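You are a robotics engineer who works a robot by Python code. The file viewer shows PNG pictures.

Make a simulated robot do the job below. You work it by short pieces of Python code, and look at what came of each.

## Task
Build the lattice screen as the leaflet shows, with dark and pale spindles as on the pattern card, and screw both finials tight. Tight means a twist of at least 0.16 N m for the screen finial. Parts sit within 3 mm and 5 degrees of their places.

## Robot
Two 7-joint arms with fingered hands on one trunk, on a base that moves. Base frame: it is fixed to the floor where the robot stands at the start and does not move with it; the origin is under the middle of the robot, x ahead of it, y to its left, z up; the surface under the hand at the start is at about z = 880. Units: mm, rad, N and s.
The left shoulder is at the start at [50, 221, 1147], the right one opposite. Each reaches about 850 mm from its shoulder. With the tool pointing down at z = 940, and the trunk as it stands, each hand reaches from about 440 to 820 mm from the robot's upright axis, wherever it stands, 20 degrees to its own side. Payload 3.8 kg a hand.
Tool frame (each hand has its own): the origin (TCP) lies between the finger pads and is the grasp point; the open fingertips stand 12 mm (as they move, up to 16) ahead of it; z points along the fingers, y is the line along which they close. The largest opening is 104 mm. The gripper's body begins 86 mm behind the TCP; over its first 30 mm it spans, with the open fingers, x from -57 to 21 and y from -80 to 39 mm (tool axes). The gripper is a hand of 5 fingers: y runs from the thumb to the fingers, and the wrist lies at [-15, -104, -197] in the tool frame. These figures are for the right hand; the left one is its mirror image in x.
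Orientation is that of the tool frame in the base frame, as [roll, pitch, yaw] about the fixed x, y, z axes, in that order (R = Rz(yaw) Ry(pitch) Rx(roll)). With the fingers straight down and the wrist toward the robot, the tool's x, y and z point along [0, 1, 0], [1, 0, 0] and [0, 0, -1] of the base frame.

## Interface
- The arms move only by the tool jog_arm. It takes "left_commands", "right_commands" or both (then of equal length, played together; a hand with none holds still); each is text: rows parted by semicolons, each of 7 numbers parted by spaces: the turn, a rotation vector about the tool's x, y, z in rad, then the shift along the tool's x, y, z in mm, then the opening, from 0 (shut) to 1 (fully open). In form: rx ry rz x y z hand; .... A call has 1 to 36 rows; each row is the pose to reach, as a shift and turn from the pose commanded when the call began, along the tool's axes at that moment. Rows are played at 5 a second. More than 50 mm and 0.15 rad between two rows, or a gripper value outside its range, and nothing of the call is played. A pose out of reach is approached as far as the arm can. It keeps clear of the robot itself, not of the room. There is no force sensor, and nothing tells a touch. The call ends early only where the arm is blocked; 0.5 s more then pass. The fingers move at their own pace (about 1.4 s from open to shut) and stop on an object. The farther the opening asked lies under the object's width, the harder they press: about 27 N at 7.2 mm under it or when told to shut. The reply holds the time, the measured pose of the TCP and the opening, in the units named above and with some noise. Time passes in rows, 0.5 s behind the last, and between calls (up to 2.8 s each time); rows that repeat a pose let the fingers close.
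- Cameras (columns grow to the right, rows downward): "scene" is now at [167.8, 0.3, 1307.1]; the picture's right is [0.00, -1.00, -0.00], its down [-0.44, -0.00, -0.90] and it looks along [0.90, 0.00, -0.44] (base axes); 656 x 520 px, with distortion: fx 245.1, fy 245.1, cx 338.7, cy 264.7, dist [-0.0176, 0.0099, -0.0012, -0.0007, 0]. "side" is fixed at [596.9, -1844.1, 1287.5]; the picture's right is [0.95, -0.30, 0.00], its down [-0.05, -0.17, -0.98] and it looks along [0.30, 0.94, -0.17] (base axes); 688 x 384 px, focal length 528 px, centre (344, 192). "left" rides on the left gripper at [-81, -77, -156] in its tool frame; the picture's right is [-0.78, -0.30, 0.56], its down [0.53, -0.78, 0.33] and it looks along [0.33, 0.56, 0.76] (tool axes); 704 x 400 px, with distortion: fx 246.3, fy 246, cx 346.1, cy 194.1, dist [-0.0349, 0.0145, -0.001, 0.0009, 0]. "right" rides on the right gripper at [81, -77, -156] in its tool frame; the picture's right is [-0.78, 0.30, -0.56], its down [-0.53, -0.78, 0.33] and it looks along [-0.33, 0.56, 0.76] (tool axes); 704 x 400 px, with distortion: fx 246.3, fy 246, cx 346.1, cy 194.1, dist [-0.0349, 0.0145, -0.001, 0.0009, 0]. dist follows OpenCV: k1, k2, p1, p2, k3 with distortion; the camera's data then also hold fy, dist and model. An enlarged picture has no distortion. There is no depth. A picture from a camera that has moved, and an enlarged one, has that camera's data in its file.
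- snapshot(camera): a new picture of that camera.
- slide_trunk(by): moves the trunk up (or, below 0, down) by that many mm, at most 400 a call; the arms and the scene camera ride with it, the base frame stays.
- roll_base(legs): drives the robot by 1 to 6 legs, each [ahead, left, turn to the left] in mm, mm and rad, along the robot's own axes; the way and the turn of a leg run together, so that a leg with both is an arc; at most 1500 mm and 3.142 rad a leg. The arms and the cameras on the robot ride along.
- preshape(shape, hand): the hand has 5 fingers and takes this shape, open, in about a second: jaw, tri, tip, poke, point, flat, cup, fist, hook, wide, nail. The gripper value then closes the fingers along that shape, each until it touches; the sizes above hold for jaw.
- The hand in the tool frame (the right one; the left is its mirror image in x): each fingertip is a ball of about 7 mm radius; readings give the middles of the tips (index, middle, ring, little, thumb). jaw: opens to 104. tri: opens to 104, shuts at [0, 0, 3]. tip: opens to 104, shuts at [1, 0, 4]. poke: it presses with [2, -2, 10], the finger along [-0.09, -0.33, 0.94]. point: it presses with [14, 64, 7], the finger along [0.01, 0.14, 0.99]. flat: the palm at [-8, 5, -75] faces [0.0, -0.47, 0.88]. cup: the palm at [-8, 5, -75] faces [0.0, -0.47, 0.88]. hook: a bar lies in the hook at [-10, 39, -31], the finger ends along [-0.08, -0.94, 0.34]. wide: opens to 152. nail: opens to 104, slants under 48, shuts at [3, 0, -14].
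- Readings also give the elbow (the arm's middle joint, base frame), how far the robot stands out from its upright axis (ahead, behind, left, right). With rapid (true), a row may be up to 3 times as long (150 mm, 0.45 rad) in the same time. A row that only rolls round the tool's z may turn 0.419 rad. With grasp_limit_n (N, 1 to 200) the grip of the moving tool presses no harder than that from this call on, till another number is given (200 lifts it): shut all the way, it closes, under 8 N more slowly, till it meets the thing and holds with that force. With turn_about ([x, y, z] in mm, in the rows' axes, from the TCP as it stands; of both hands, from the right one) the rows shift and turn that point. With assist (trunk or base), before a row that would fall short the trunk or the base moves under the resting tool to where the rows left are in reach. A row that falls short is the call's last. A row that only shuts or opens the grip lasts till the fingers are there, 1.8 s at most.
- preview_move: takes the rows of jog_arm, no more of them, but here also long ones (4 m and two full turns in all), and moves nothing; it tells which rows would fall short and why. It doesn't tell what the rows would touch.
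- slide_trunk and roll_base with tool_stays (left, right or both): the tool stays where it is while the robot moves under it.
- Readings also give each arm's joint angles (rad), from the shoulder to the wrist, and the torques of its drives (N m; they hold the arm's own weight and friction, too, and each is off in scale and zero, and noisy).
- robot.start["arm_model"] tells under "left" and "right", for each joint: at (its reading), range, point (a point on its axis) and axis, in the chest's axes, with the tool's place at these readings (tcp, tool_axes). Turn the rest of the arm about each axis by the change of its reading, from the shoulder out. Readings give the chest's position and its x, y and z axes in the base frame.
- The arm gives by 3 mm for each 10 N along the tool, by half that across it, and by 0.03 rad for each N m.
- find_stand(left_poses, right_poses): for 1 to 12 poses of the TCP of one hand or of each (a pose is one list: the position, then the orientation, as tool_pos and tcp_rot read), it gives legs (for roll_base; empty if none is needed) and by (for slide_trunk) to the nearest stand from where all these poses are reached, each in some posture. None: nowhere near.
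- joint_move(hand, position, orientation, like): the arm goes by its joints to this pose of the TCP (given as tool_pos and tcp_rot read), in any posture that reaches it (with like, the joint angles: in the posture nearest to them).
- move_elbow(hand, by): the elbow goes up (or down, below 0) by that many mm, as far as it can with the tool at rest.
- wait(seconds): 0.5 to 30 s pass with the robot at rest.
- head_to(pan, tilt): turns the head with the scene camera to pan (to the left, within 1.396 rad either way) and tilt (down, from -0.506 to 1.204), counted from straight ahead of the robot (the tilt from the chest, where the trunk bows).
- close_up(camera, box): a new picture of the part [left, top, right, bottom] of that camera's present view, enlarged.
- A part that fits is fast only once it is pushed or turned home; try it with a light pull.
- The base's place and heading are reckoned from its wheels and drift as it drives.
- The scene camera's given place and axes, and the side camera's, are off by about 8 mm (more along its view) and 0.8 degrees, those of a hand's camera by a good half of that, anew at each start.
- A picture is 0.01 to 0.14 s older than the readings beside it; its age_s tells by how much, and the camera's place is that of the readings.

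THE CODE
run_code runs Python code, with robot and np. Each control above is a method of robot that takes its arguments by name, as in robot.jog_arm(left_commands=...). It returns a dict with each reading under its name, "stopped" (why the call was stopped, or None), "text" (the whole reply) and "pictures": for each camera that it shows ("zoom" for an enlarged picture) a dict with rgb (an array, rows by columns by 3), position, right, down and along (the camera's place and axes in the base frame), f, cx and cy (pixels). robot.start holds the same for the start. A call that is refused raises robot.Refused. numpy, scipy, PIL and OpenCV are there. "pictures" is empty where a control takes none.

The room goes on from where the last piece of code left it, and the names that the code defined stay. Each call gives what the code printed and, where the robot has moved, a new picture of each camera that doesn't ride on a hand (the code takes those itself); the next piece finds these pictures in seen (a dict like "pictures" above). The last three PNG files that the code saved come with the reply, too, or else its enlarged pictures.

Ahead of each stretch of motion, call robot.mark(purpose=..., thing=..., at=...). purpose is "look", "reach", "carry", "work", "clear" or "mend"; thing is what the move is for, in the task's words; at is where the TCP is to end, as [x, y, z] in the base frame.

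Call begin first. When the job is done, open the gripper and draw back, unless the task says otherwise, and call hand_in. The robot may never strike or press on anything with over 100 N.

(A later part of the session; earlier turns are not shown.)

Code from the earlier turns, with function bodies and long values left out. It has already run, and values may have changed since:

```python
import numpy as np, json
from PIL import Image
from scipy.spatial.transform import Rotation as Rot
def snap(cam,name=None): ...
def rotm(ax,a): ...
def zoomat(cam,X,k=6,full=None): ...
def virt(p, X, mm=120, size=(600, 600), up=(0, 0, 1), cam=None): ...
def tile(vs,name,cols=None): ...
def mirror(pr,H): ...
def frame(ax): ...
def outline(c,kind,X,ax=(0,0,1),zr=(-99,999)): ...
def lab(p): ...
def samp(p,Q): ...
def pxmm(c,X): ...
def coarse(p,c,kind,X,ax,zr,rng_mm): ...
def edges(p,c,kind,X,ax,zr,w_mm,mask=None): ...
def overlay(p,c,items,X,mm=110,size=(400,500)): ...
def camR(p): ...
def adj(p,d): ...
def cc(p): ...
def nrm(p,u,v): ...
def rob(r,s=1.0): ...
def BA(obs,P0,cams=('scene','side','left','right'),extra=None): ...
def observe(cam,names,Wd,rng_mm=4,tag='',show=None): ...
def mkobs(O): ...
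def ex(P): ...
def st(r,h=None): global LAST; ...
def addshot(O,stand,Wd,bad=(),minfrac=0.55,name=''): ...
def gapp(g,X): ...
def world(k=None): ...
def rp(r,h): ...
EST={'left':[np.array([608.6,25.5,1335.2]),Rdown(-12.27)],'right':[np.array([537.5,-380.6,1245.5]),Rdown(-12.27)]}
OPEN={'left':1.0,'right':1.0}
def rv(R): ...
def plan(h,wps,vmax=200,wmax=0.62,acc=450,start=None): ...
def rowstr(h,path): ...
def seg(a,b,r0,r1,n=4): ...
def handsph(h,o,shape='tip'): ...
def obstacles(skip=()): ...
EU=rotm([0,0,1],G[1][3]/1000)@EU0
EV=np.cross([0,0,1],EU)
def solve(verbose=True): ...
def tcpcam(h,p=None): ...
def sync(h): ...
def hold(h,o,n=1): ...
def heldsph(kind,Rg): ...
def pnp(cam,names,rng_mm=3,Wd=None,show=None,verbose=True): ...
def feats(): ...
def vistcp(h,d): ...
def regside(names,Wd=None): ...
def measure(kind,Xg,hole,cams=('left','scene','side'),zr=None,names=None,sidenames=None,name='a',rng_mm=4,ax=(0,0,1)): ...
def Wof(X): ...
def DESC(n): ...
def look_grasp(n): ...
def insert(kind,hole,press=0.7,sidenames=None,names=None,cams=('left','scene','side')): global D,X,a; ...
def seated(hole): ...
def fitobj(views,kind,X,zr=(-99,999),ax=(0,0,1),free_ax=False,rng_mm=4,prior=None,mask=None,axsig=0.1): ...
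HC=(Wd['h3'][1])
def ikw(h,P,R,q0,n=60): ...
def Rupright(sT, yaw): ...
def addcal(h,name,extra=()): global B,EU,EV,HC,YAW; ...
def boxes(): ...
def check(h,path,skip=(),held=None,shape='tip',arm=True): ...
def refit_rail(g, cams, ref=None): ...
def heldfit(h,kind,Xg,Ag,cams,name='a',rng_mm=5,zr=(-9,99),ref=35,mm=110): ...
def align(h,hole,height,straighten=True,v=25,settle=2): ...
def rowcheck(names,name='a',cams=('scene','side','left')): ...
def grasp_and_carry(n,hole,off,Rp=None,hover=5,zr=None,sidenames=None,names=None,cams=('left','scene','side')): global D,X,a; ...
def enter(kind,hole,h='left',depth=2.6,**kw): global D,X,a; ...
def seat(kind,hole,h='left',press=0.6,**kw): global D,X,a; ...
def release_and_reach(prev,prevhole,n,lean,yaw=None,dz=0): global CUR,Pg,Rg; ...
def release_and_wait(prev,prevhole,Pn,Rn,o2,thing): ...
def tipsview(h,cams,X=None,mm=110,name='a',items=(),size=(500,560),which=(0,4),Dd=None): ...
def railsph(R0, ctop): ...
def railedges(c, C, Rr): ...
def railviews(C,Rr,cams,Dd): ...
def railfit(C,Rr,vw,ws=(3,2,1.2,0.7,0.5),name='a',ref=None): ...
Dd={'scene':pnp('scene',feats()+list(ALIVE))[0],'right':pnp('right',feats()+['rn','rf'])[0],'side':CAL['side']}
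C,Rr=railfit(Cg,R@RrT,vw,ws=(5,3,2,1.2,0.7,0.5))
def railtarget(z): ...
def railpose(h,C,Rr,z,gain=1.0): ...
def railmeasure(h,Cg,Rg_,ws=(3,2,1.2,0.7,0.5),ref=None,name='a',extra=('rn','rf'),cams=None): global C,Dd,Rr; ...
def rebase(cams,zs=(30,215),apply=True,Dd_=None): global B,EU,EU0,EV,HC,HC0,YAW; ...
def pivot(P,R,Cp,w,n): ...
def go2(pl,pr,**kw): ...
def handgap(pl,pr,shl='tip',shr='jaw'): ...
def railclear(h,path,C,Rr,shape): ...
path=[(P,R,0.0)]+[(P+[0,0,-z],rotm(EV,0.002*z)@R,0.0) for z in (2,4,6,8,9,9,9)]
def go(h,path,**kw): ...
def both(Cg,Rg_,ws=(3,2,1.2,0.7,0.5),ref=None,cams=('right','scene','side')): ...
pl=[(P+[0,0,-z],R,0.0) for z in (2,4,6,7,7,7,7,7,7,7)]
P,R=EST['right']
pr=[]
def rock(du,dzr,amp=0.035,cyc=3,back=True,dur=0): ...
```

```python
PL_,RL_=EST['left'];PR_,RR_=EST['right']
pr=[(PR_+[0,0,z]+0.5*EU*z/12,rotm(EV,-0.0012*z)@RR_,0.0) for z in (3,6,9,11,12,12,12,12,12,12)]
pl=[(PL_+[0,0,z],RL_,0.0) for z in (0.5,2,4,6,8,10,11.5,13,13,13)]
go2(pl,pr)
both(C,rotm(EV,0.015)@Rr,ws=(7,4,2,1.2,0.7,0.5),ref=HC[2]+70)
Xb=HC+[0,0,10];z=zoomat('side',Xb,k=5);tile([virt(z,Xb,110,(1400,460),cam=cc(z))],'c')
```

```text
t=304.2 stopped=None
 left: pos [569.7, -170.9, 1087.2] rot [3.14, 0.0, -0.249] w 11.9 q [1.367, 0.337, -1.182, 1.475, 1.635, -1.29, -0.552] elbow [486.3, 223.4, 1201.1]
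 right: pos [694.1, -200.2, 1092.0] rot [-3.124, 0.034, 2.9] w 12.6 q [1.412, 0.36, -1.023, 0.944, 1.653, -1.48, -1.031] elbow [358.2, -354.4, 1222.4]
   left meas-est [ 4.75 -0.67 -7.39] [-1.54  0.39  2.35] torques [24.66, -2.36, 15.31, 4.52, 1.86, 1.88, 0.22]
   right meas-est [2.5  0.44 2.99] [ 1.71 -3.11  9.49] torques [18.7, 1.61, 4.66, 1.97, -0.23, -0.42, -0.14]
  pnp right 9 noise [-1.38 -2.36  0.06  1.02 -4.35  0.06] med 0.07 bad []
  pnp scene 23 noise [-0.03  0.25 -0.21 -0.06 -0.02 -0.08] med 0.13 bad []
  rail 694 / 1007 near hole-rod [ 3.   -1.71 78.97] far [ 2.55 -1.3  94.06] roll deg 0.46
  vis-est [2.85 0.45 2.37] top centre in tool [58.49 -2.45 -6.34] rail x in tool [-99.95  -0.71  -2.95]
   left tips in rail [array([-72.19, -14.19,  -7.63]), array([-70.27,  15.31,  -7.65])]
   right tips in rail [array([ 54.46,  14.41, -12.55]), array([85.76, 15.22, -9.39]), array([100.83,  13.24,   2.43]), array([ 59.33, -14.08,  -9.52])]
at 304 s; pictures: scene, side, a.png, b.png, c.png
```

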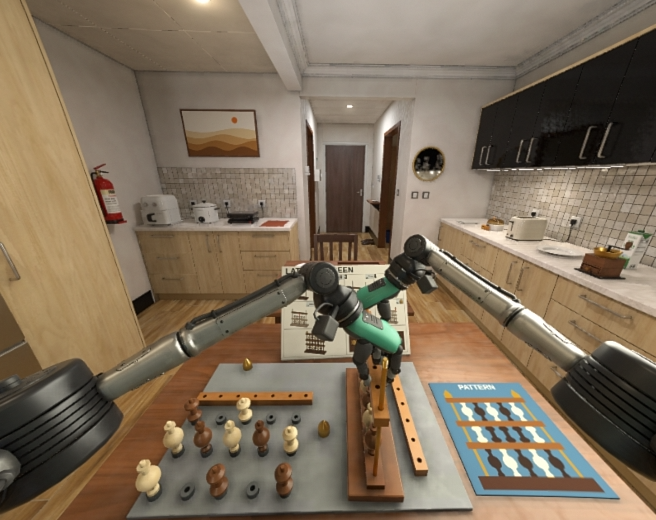

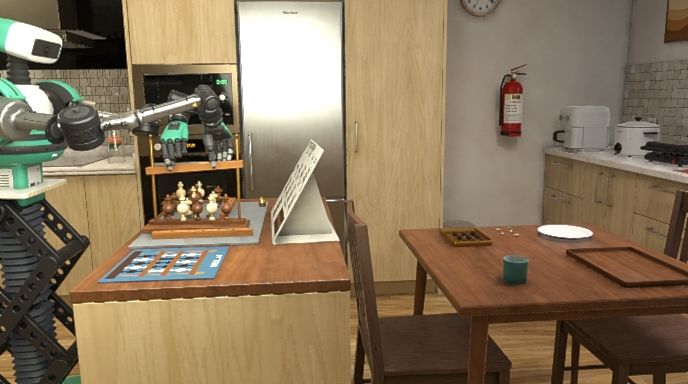

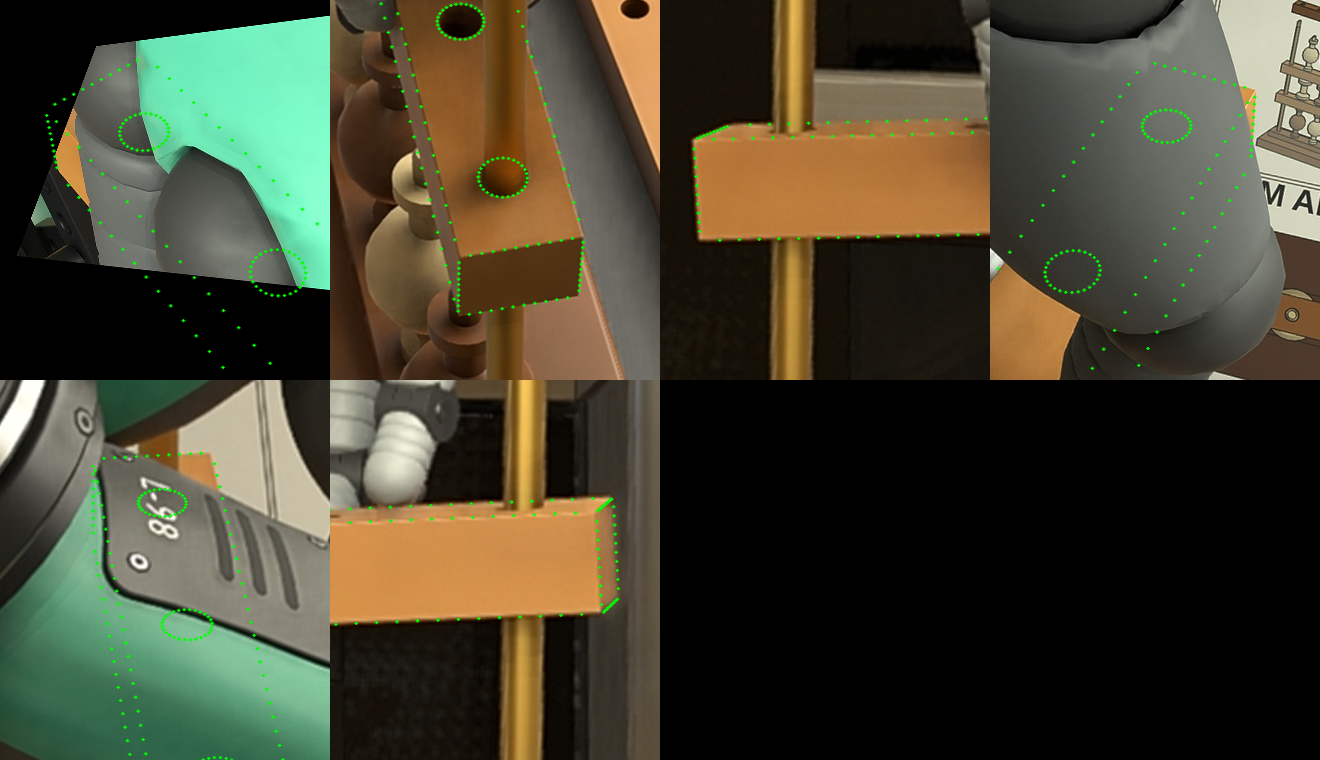

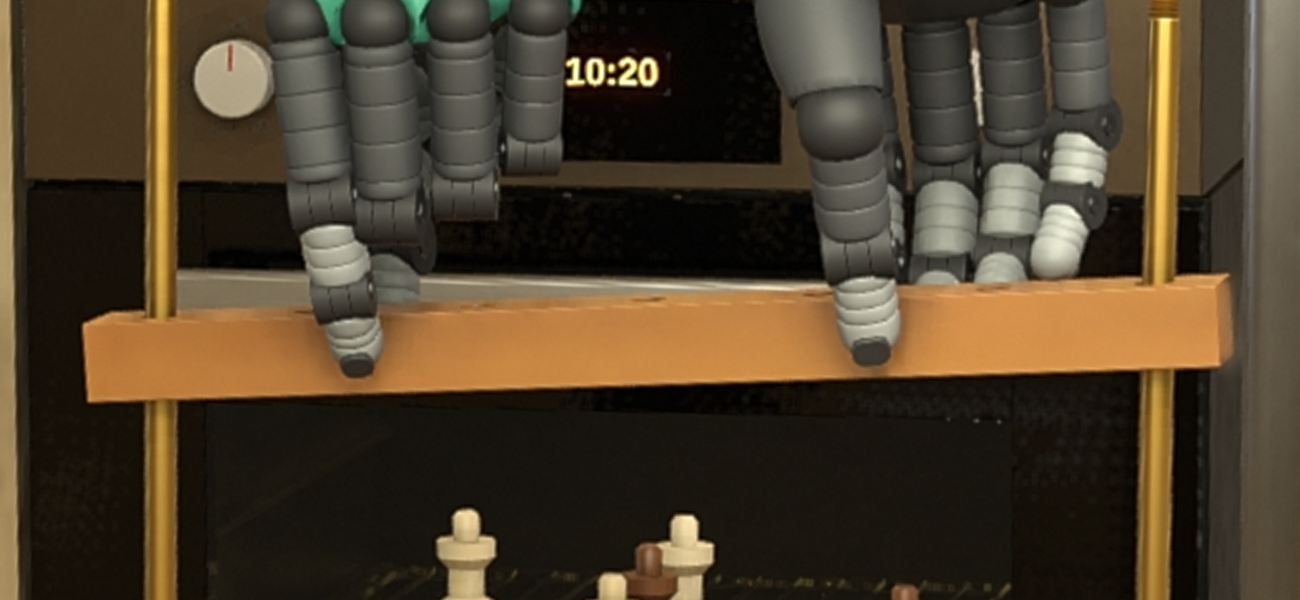

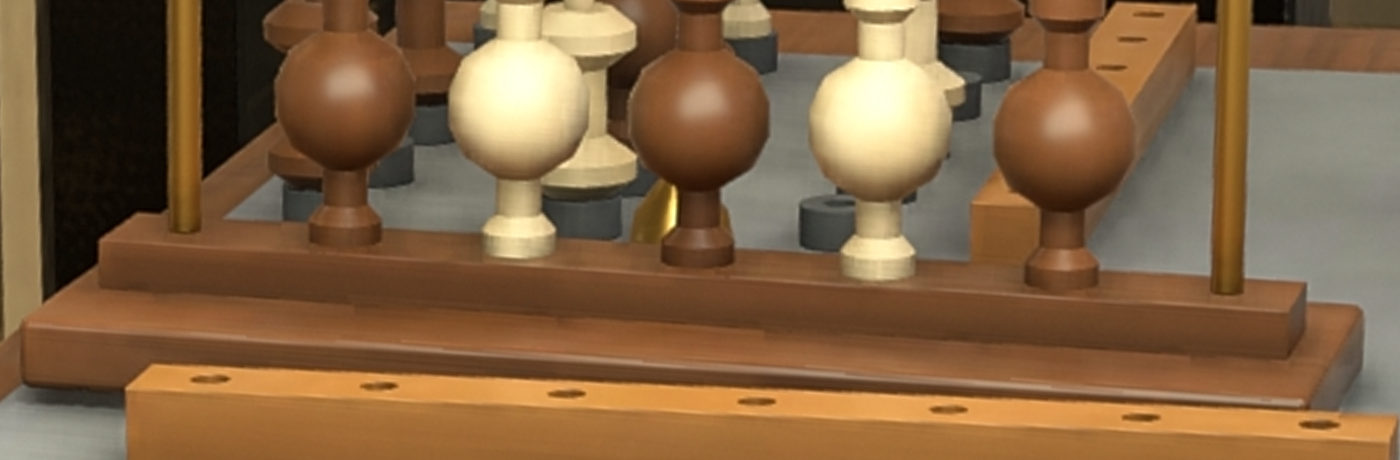

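```python
PL_,RL_=EST['left'];PR_,RR_=EST['right']
pl=[(PL_+[0,0,-z],RL_,0.0) for z in (3,6,9,11.5,13,13)];pr=[(PR_,RR_,0.0)]*6
go2(pl,pr)
both(C-[0,0,2],rotm(EV,-0.013)@Rr,ws=(5,3,2,1.2,0.7,0.5),ref=HC[2]+70)
Xb=HC+[0,0,10];z=zoomat('side',Xb,k=5);tile([virt(z,Xb,110,(1400,460),cam=cc(z))],'c')
```

```text
t=305.5 stopped=None
 left: pos [566.1, -170.2, 1083.4] rot [3.138, -0.005, -0.25] w 12.0 q [1.354, 0.34, -1.183, 1.48, 1.628, -1.279, -0.557] elbow [485.0, 221.9, 1199.5]
 right: pos [691.3, -198.6, 1092.0] rot [-3.123, 0.036, 2.9] w 12.6 q [1.407, 0.361, -1.023, 0.949, 1.653, -1.478, -1.033] elbow [357.8, -357.4, 1219.9]
   left meas-est [1.15 0.03 1.81] [-4.72 -3.95  1.34] torques [15.36, -1.21, 7.34, 2.36, 0.3, 0.61, -0.05]
   right meas-est [-0.3   2.04  2.99] [ 0.25 -4.81  9.46] torques [20.72, 2.16, 6.48, 2.18, -0.24, 0.17, 0.0]
  pnp right 10 noise [-0.52 -1.87  0.58  0.69 -2.2   1.02] med 0.06 bad []
  pnp scene 23 noise [ 0.11  0.31 -0.3   0.07 -0.3   0.13] med 0.12 bad []
  rail 726 / 1056 near hole-rod [ 0.73 -1.43 75.18] far [ 0.06 -1.45 93.62] roll deg 0.28
  vis-est [0.02 1.37 1.37] top centre in tool [58.19 -2.38 -5.45] rail x in tool [-99.92  -1.11  -3.82]
   left tips in rail [array([-72.97, -12.56,  -8.7 ]), array([-71.23,  16.95,  -8.68])]
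   right tips in rail [array([ 55.82,  14.71, -11.96]), array([84.93, 15.59, -9.59]), array([100.53,  13.56,   2.47]), array([ 59.02, -13.9 ,  -9.17])]
at 306 s; pictures: scene, side, a.png, b.png, c.png
```

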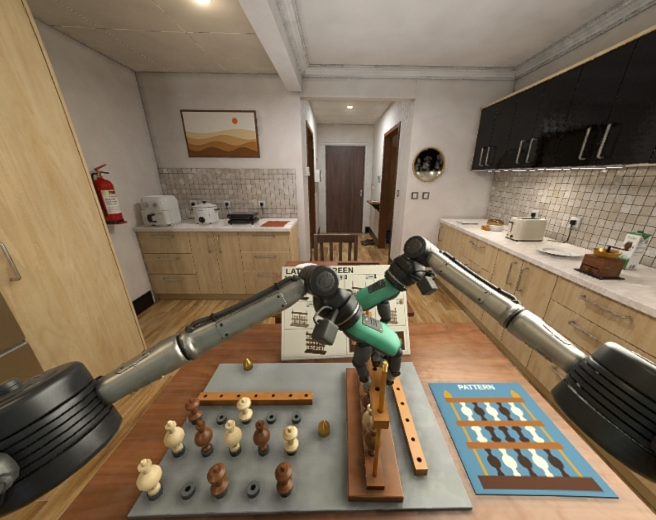

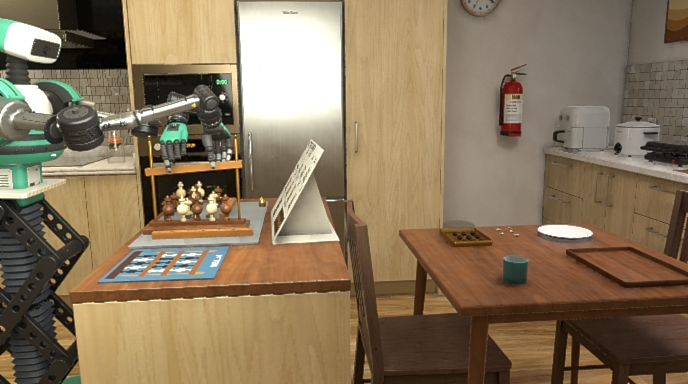

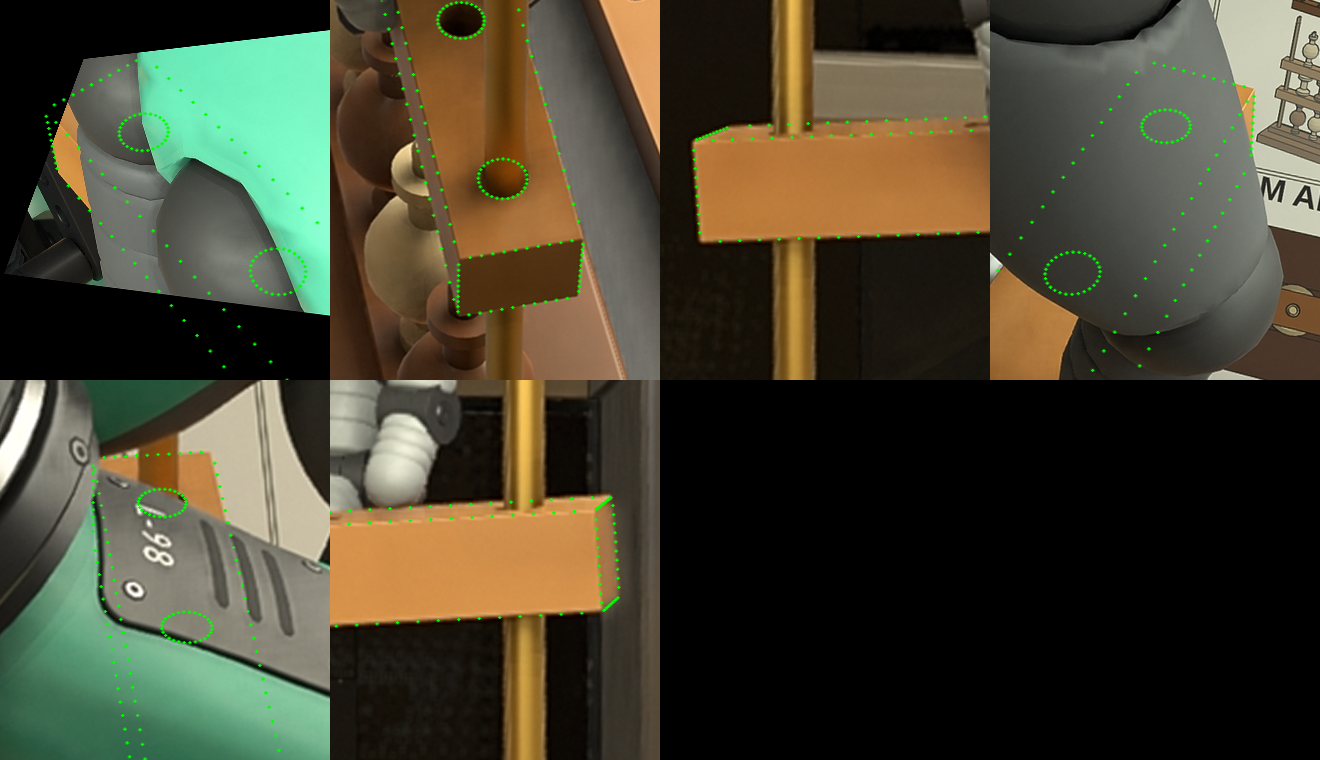

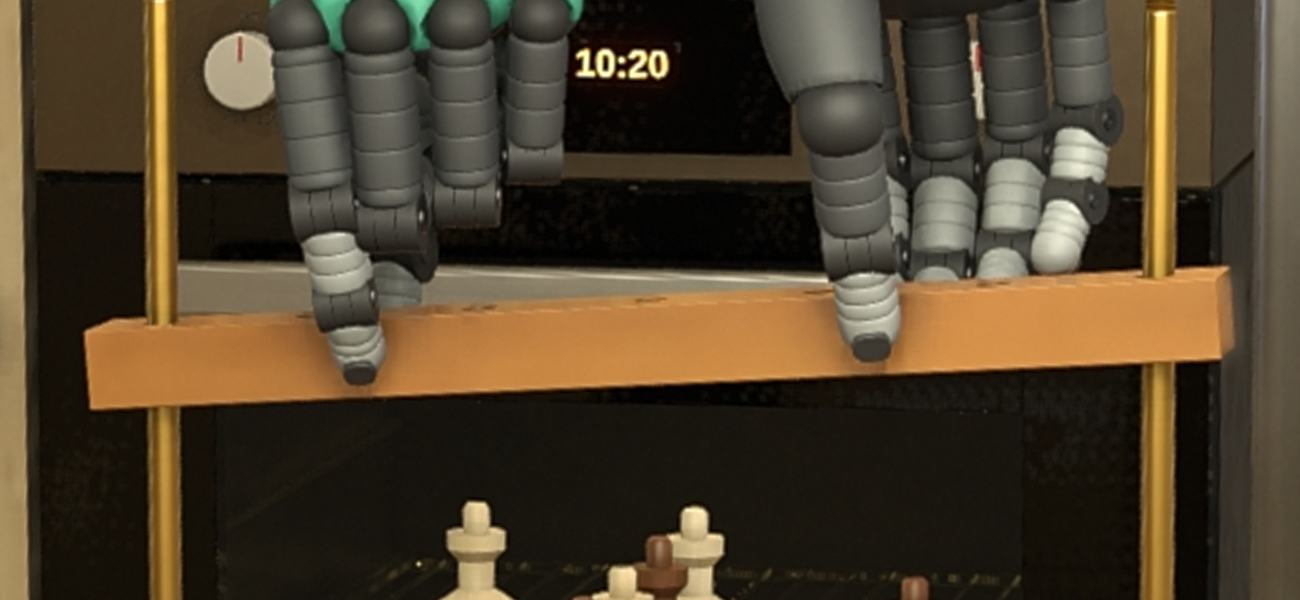

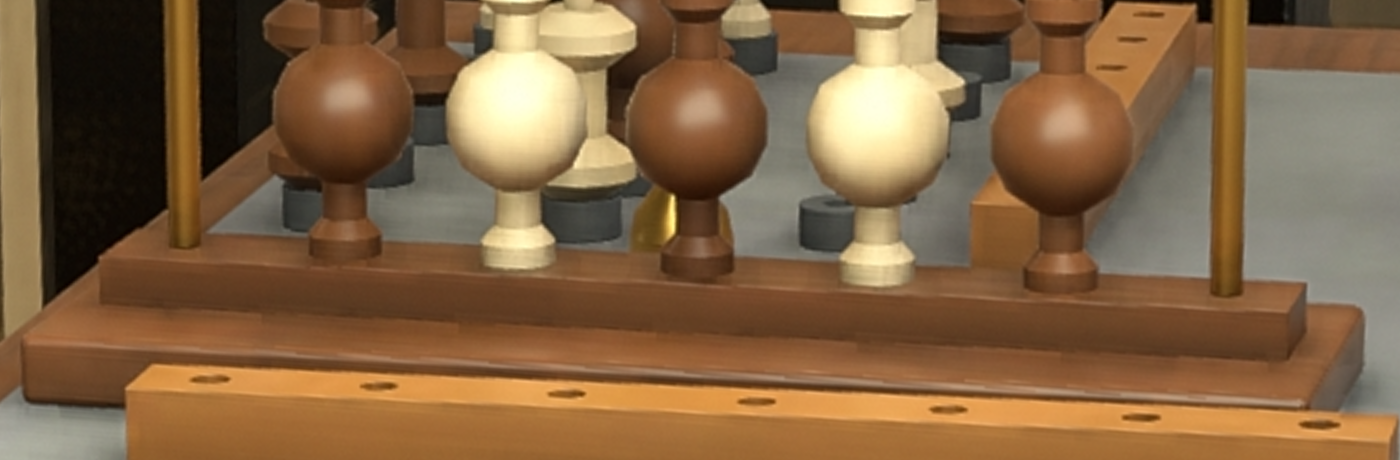

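```python
s=snap('scene');sd=snap('side')
z1=zoomat('scene',HC+[0,0,120],k=3,full=s);z2=zoomat('side',HC+[0,0,140],k=4,full=sd)
Image.fromarray(z1['rgb']).save('a.png');Image.fromarray(z2['rgb']).save('b.png')
l=snap('left');r=snap('right');tile([l,r],'c.png'[:-4],cols=1)
```

```text
at 306 s; pictures: a.png, b.png, c.png
```

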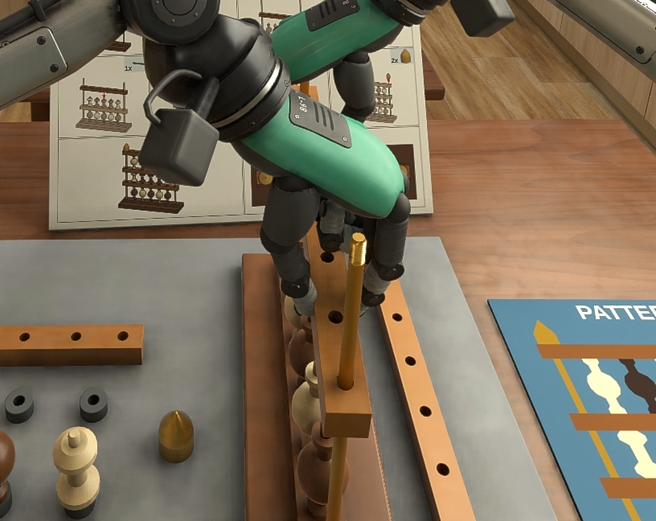

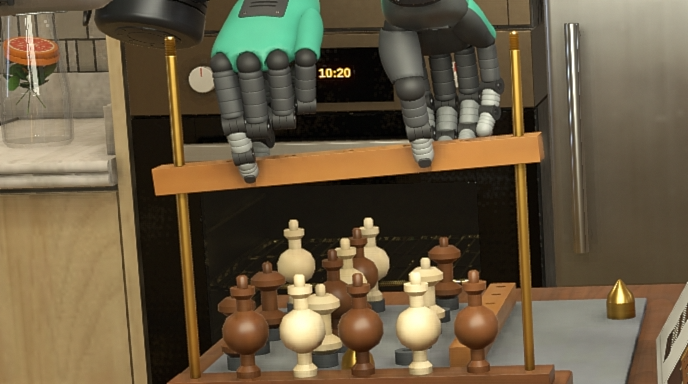

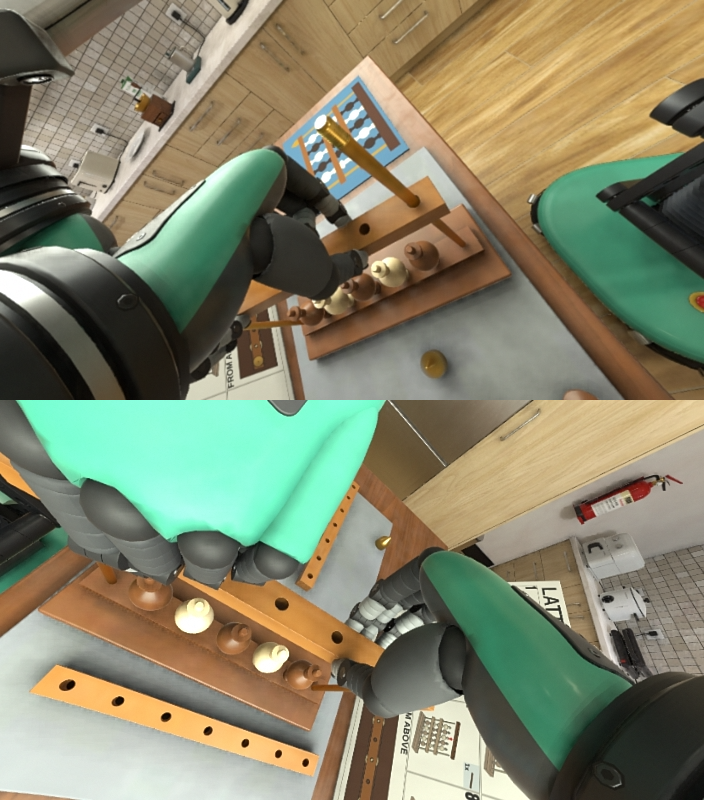

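```python
Pm,Rm=rp(LAST,'right')
ft=np.array(LAST['right_fingertips'])
mid=Pm+Rm@np.array([0,(ft[:3,1].mean()+ft[4,1])/2,0])
print('mid',mid,(mid-C)@EU,(mid-C)@EV)
Rp=np.column_stack([-EU,EV,[0,0,-1]]);print(Rp,np.linalg.det(Rp))
Pp=mid+EV*0.5+EU*(60-(mid-C)@EU);Pp[2]=1112
robot.mark(purpose='mend',thing='wedged first rail',at=[float(x) for x in Pp-[0,0,18]])
path=hold('right',0.31,1)+plan('right',[dict(P=Pp,R=Rp,o=0.31,v=70)]) if False else None
o0=OPEN['right'];OPEN['right']=0.31
p1=plan('right',[dict(P=Pp,R=Rp,o=0.31,v=70)]);OPEN['right']=o0
path=hold('right',0.31,1)+p1+[(Pp,Rp,0.0)]*2
r=go('right',path)
print(r['right_joint torques'],r['left_joint torques'],r['right_fingertips'])
FREE_T=np.array(r['right_joint torques'])
sd=snap('side');z2=zoomat('side',HC+[0,0,160],k=5,full=sd);Image.fromarray(z2['rgb']).save('b.png')
rr=snap('right');v=virt(rr,C+EU*60,mm=90);Image.fromarray(v['rgb']).save('c.png')
```

```text
mid [ 690.8  -200.61 1092.04] 57.85438965845579 1.4152070394563485
[[-0.97  0.25  0.  ]
 [ 0.25  0.97  0.  ]
 [-0.   -0.   -1.  ]] 0.9999999999999996
t=309.6 stopped=None
 right: pos [695.9, -199.9, 1111.6] rot [-3.141, -0.002, 2.89] w 0.0 q [1.45, 0.321, -1.004, 0.862, 1.672, -1.529, -1.033] elbow [365.6, -344.8, 1233.7]
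  rows 6 meas-est [ 2.89  0.76 -0.4 ] [-0.08  2.08 -0.25] tips [6.8, 3.5, 3.3] [0.3, -2.5, 0.0]
[23.52, -0.4, 7.78, 4.22, 0.64, 0.32, -0.24] [15.32, -0.71, 7.02, 2.27, 0.27, 0.5, -0.04] [[6.8, 3.5, 3.3], [-11.3, 1.9, 2.6], [-28.5, 4.1, 0.2], [-43.2, 4.6, -11.2], [0.3, -2.5, 0.0]]
at 310 s; pictures: scene, side, b.png, c.png
```

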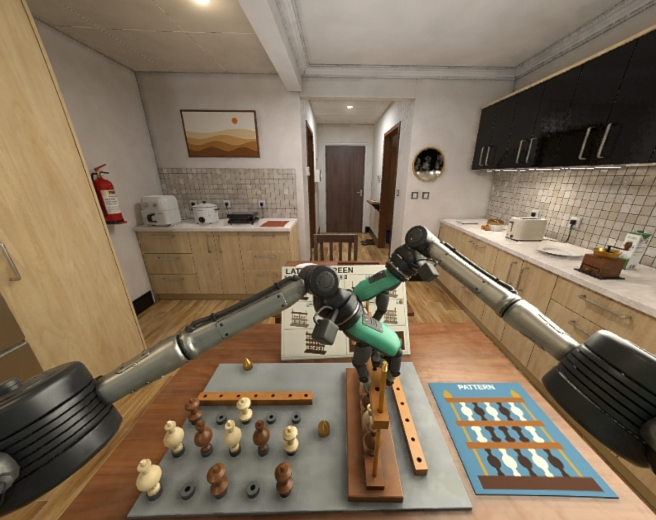

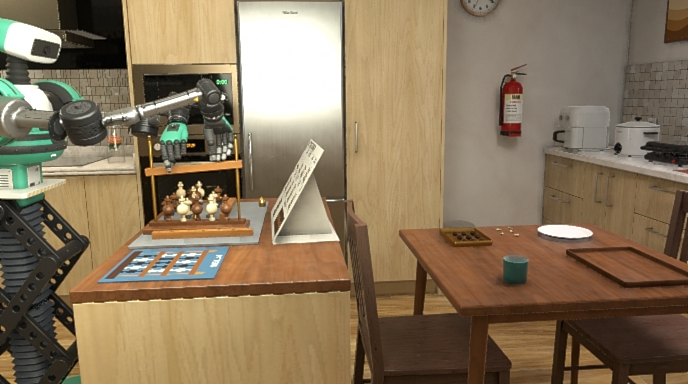

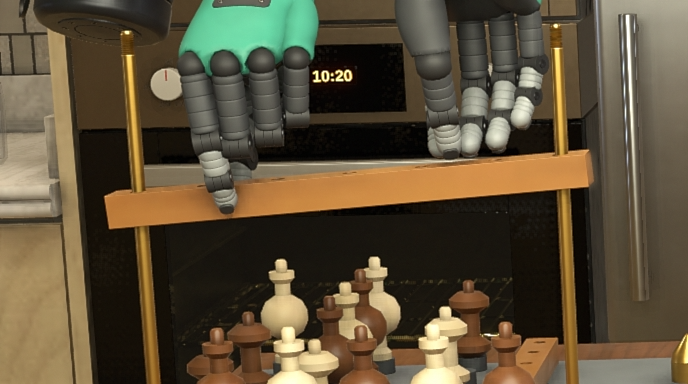

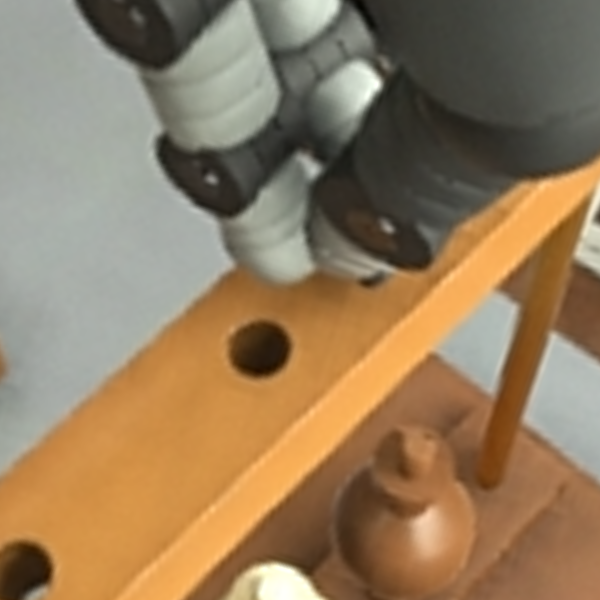

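```python
def sidev(name='b',X=None,k=5):
    sd=snap('side');z2=zoomat('side',HC+[0,0,160] if X is None else X,k=k,full=sd);Image.fromarray(z2['rgb']).save(name+'.png');return z2
P=EST['right'][0].copy();P[2]=1091
r=go('right',plan('right',[dict(P=P,v=25)])+[(P,Rp,0.0)]*2)
print(r['right_joint torques'],r['left_joint torques'],r['right_fingertips'],r['left_tool_pos'])
z=sidev()
```

```text
t=311.2 stopped=None
 right: pos [693.2, -197.4, 1106.6] rot [3.128, 0.012, 2.893] w 0.0 q [1.428, 0.333, -0.993, 0.892, 1.669, -1.506, -1.035] elbow [366.3, -348.7, 1223.8]
  rows 7 meas-est [ 0.19  3.26 15.6 ] [ 10.2  -14.99   2.84] tips [4.3, -0.8, 2.8] [-1.4, 2.1, 0.0]
[3.9, 2.19, -4.0, -0.09, -1.63, -1.82, -0.31] [15.6, -0.81, 6.88, 3.24, 0.85, -0.08, 0.09] [[4.3, -0.8, 2.8], [-10.9, 0.1, 1.9], [-28.5, 4.1, 0.2], [-43.2, 4.6, -11.2], [-1.4, 2.1, 0.0]] [565.2, -170.1, 1082.2]
at 311 s; pictures: scene, side, b.png
```

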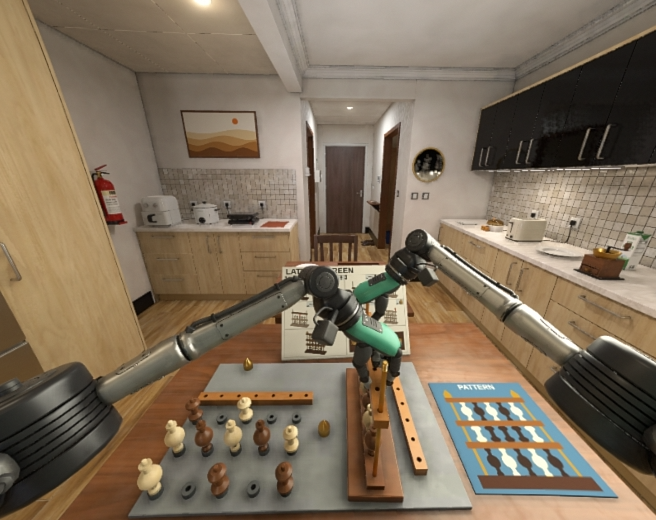

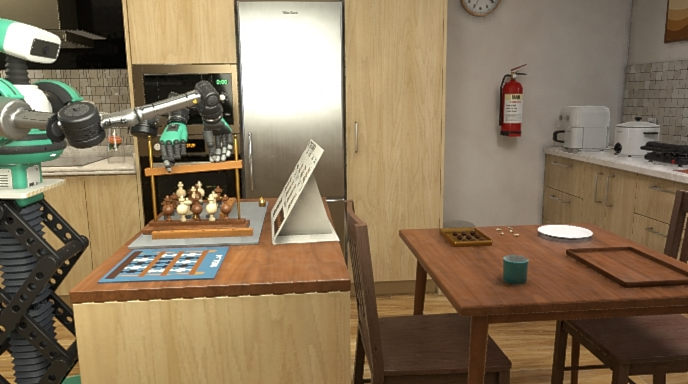

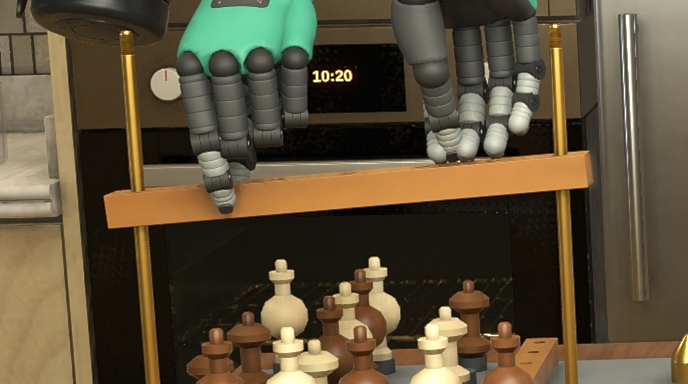

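```python
P=EST['right'][0].copy();P[2]=1081;P-=EV*1.0
R2=Rot.from_rotvec(EV*0.035).as_matrix()@Rp
r=go('right',plan('right',[dict(P=P,R=R2,v=15)])+[(P,R2,0.0)]*3)
print(r['right_joint torques'],r['left_joint torques'],r['right_fingertips'],r['left_tool_pos'])
z=sidev()
```

```text
t=312.9 stopped=None
 right: pos [693.9, -194.5, 1106.1] rot [3.124, -0.007, 2.891] w 0.0 q [1.436, 0.307, -0.99, 0.836, 1.674, -1.522, -1.054] elbow [369.5, -344.1, 1229.8]
  rows 8 meas-est [ 1.14  7.12 25.1 ] [ 10.08 -31.49   0.38] tips [4.8, -1.0, 2.2] [-1.4, 2.1, 0.0]
[-7.13, 4.1, -10.46, -3.93, -3.2, -1.74, -0.39] [15.71, -1.89, 7.21, 4.25, 1.62, -0.49, 0.18] [[4.8, -1.0, 2.2], [-10.7, -0.3, 1.3], [-28.5, 4.1, 0.2], [-43.2, 4.6, -11.2], [-1.4, 2.1, 0.0]] [564.7, -169.8, 1082.3]
at 313 s; pictures: scene, side, b.png
```

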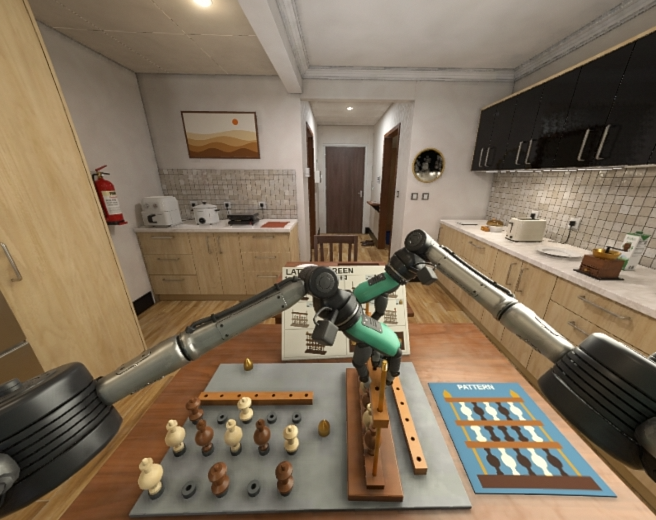

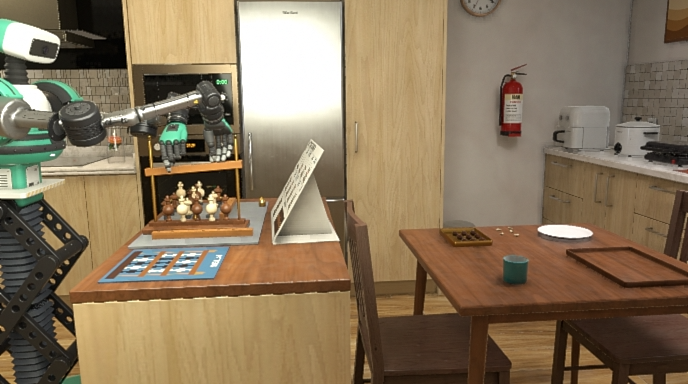

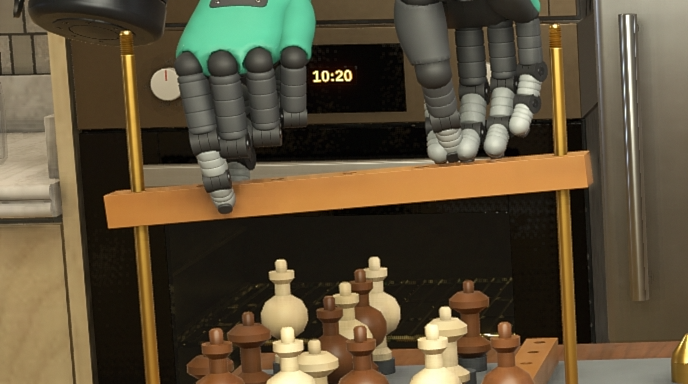

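```python
AM=robot.start['arm_model']
print(AM['right'].keys() if isinstance(AM['right'],dict) else type(AM['right']))
print(AM['right'])
```

```text
dict_keys(['at', 'range', 'point', 'axis', 'slides', 'tcp', 'tool_axes'])
{'at': [1.34268, 1.08594, -0.5325, 2.00992, -1.9148, 1.80764, -2.48919], 'range': [[-1.15192, 2.96706], [-0.40143, 2.56563], [-2.56563, 2.56563], [0.03491, 2.51327], [-2.86234, 2.86234], [-2.00713, 2.00713], [-3.00197, 3.00197]], 'point': [[39.7, -152.0, 0.2], [39.7, -221.1, 0.2], [79.4, -298.6, -9.0], [191.0, -472.4, -8.7], [250.9, -431.2, 72.6], [335.4, -299.5, 231.5], [374.4, -299.5, 192.7]], 'axis': [[0.0, -1.0, 0.0], [-0.226, 0.0, -0.9741], [0.454, -0.8848, -0.1053], [-0.6278, -0.4015, 0.6668], [0.3792, 0.5904, 0.7125], [-0.4281, 0.7946, -0.4305], [0.7085, -0.0006, -0.7057]], 'slides': [False, False, False, False, False, False, False], 'tcp': [466.7, -284.6, 50.9], 'tool_axes': [[0.0004, 1.0, -0.0005], [0.99, -0.0003, 0.1411], [0.1411, -0.0005, -0.99]]}
at 313 s; pictures: none, as the robot has not moved
```

```python
def jac(h,r):
    m=AM[h];q=np.array(r[h+'_joint angles'])-np.array(m['at'])
    pts=np.array(m['point'],float);ax=np.array(m['axis'],float);tcp=np.array(m['tcp'],float)
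    for i in range(7):
        Rm=Rot.from_rotvec(ax[i]/np.linalg.norm(ax[i])*q[i]).as_matrix()
        for j in range(i+1,7): pts[j]=pts[i]+Rm@(pts[j]-pts[i]);ax[j]=Rm@ax[j]
        tcp=pts[i]+Rm@(tcp-pts[i])
    A=np.array(r['chest axes']).T;c=np.array(r['chest position'])
    pts=pts@A.T+c;ax=ax@A.T;tcp=A@tcp+c
    return np.cross(ax,(tcp-pts)/1000),ax,tcp
Jv,Jw,t=jac('right',LAST);print(t,LAST['right_tool_pos']);print(Jv.round(3))
dT=np.array(LAST['right_joint torques'])-FREE_T
F=np.linalg.lstsq(Jv,dT,rcond=None)[0];print('F by hand',F,F@EU,F@EV,'res',dT-Jv@F)
F=np.linalg.lstsq(np.hstack([Jv,Jw]),dT,rcond=None)[0];print(F)
```

```text
[ 692.33 -195.27 1106.25] [693.9, -194.5, 1106.1]
[[ 0.15 -0.03  0.57]
 [ 0.02 -0.61 -0.03]
 [ 0.08  0.04  0.31]
 [-0.06  0.27  0.15]
 [-0.07  0.19  0.1 ]
 [ 0.21  0.05  0.04]
 [-0.03  0.02  0.01]]
F by hand [ -3.49  -3.91 -52.83] -2.40776253105927 -4.65998146284131 res [ 0.15  0.84 -1.23  0.47  1.99  1.1   0.32]
[-14.05  -2.58 -54.23   0.48  -2.14  -1.59]
at 313 s; pictures: none, as the robot has not moved
```

```python
P=EST['right'][0].copy();P[2]=1074;P+=-EV*6.0+EU*5
r=go('right',plan('right',[dict(P=P,R=R2,v=12)])+[(P,R2,0.0)]*4)
print(r['right_joint torques'],r['left_joint torques'],r['right_fingertips'],r['left_tool_pos'])
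def force(h,r,T0):
    Jv,Jw,t=jac(h,r);dT=np.array(r[h+'_joint torques'])-T0
    F=np.linalg.lstsq(Jv,dT,rcond=None)[0];print(h,'F u,v,z',round(F@EU,1),round(F@EV,1),round(F[2],1));return F
force('right',r,FREE_T)
z=sidev()
```

```text
t=314.3 stopped=stopped in row 5 (right hand): the arm was blocked; the commanded pose is now the measured one
 right: pos [698.2, -198.4, 1107.9] rot [3.117, -0.008, 2.895] w 0.0 q [1.442, 0.295, -0.974, 0.81, 1.669, -1.532, -1.07] elbow [371.2, -342.7, 1229.3]
  rows 9 meas-est [ 2.09 10.28 33.9 ] [ 17.18 -32.22   4.22] tips [5.9, 1.2, 2.6] [-1.7, 1.0, -0.4]
[18.83, -1.46, 4.03, 3.4, 0.26, -0.24, -0.2] [15.6, -1.16, 7.22, 1.61, -0.16, 1.09, -0.05] [[5.9, 1.2, 2.6], [-10.8, 1.3, 1.8], [-28.0, 4.9, -0.3], [-43.4, 6.6, -13.5], [-1.7, 1.0, -0.4]] [566.5, -169.7, 1081.7]
right F u,v,z -1.9 1.5 -8.6
at 314 s; pictures: scene, side, b.png
```

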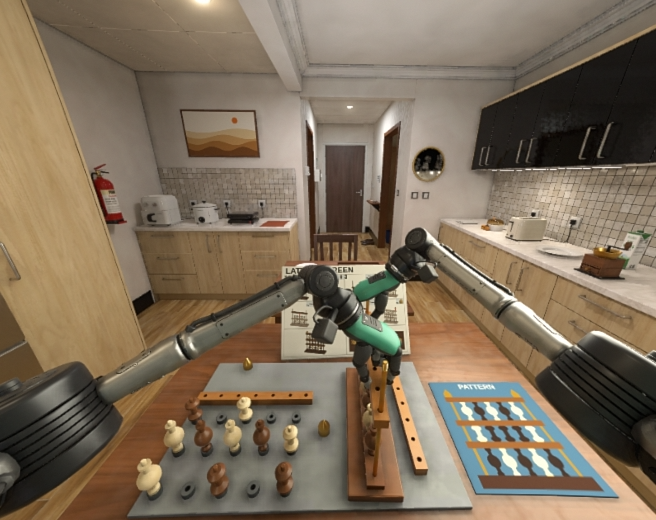

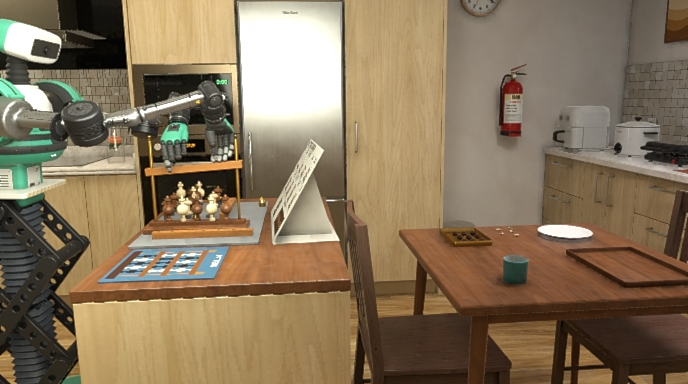

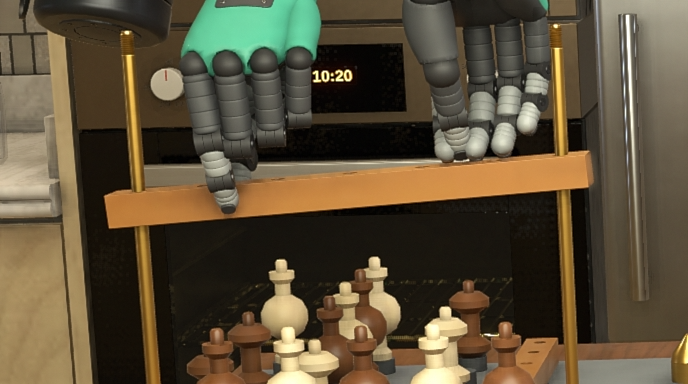

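```python
C_old,Rr_old=C.copy(),Rr.copy()
both(C,Rr,ref=HC[2]+70)
```

```text
  pnp right 12 noise [-1.37 -1.84  1.7   1.01 -4.47 -1.84] med 0.08 bad []
  pnp scene 23 noise [-0.27  0.52  1.1  -0.61 -0.09 -0.15] med 0.09 bad []
  rail 749 / 1042 near hole-rod [ 0.64 -1.55 75.19] far [ 0.01 -1.47 93.24] roll deg -0.15
  vis-est [-0.42  1.97 -1.65] top centre in tool [63.51 -6.89 13.11] rail x in tool [-99.65  -0.57  -8.29]
   left tips in rail [array([-72.79, -12.23,  -9.36]), array([-72.81,  14.87,  -8.86])]
   right tips in rail [array([58.24,  8.26,  5.94]), array([92.24, 12.15,  6.13]), array([108.67,  13.6 ,  18.06]), array([66.06,  8.03,  8.29])]
at 314 s; pictures: a.png, b.png
```

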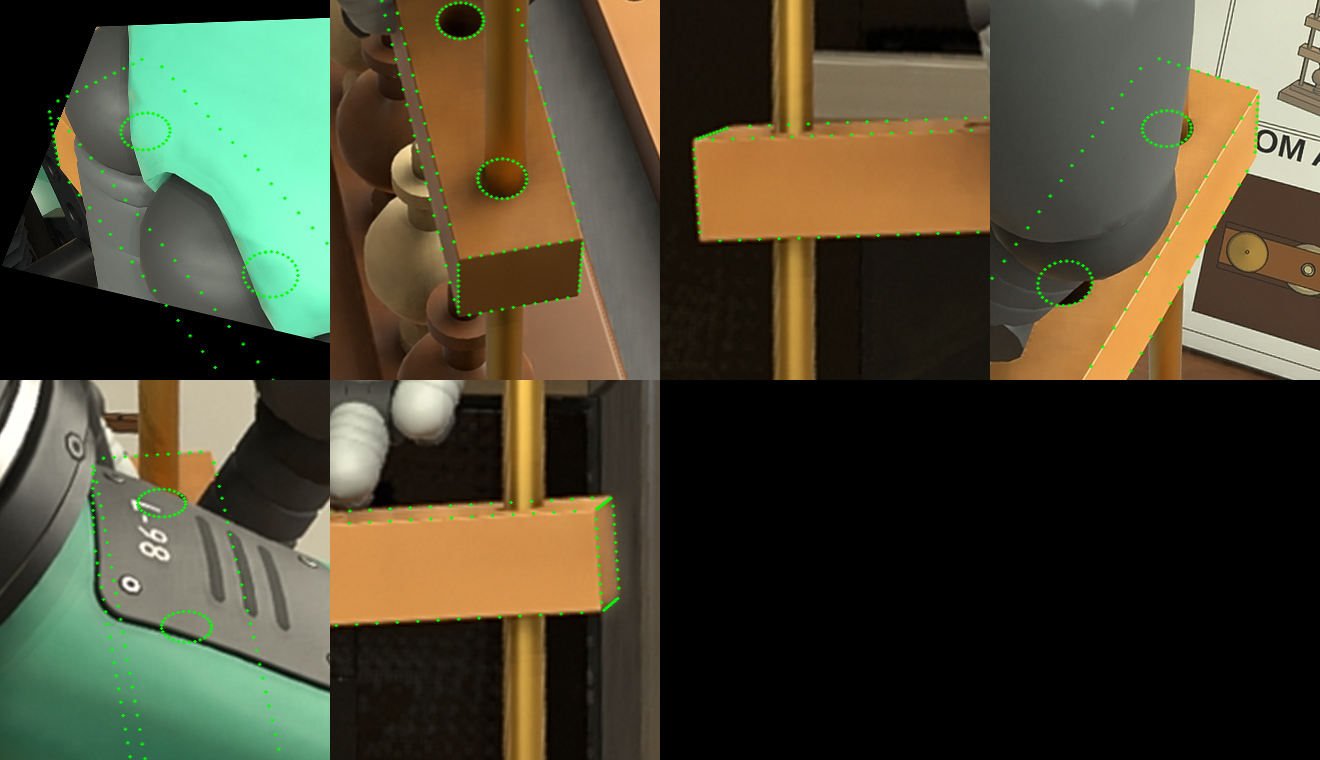

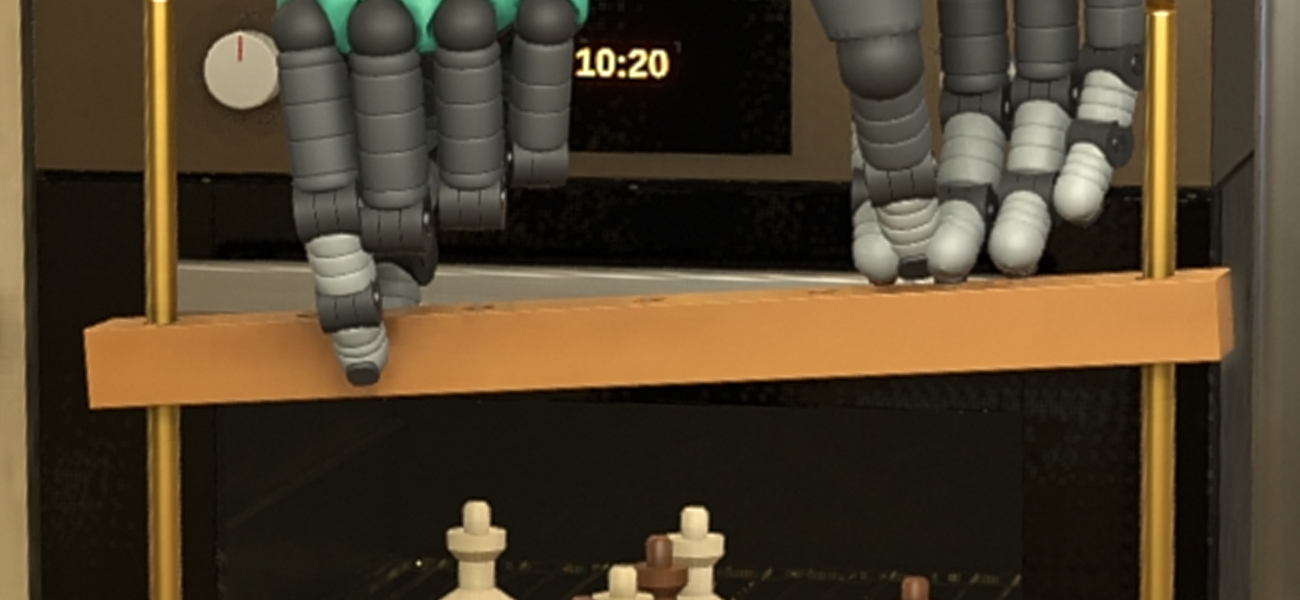

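```python
Xn=C-Rr[:,0]*128;Xf=C+Rr[:,0]*128
vs=[]
for cam,X in (('left',Xn),('scene',Xn),('right',Xf),('side',Xn-[0,0,10]),('side',Xf-[0,0,10]),('left',Xf)):
    z=zoomat(cam,X,k=8 if cam!='side' else 12);vs.append(virt(z,X,30 if cam!='side' else 45,(430,430),cam=cc(z)))
tile(vs,'a',cols=3)
```

```text
at 314 s; pictures: a.png
```

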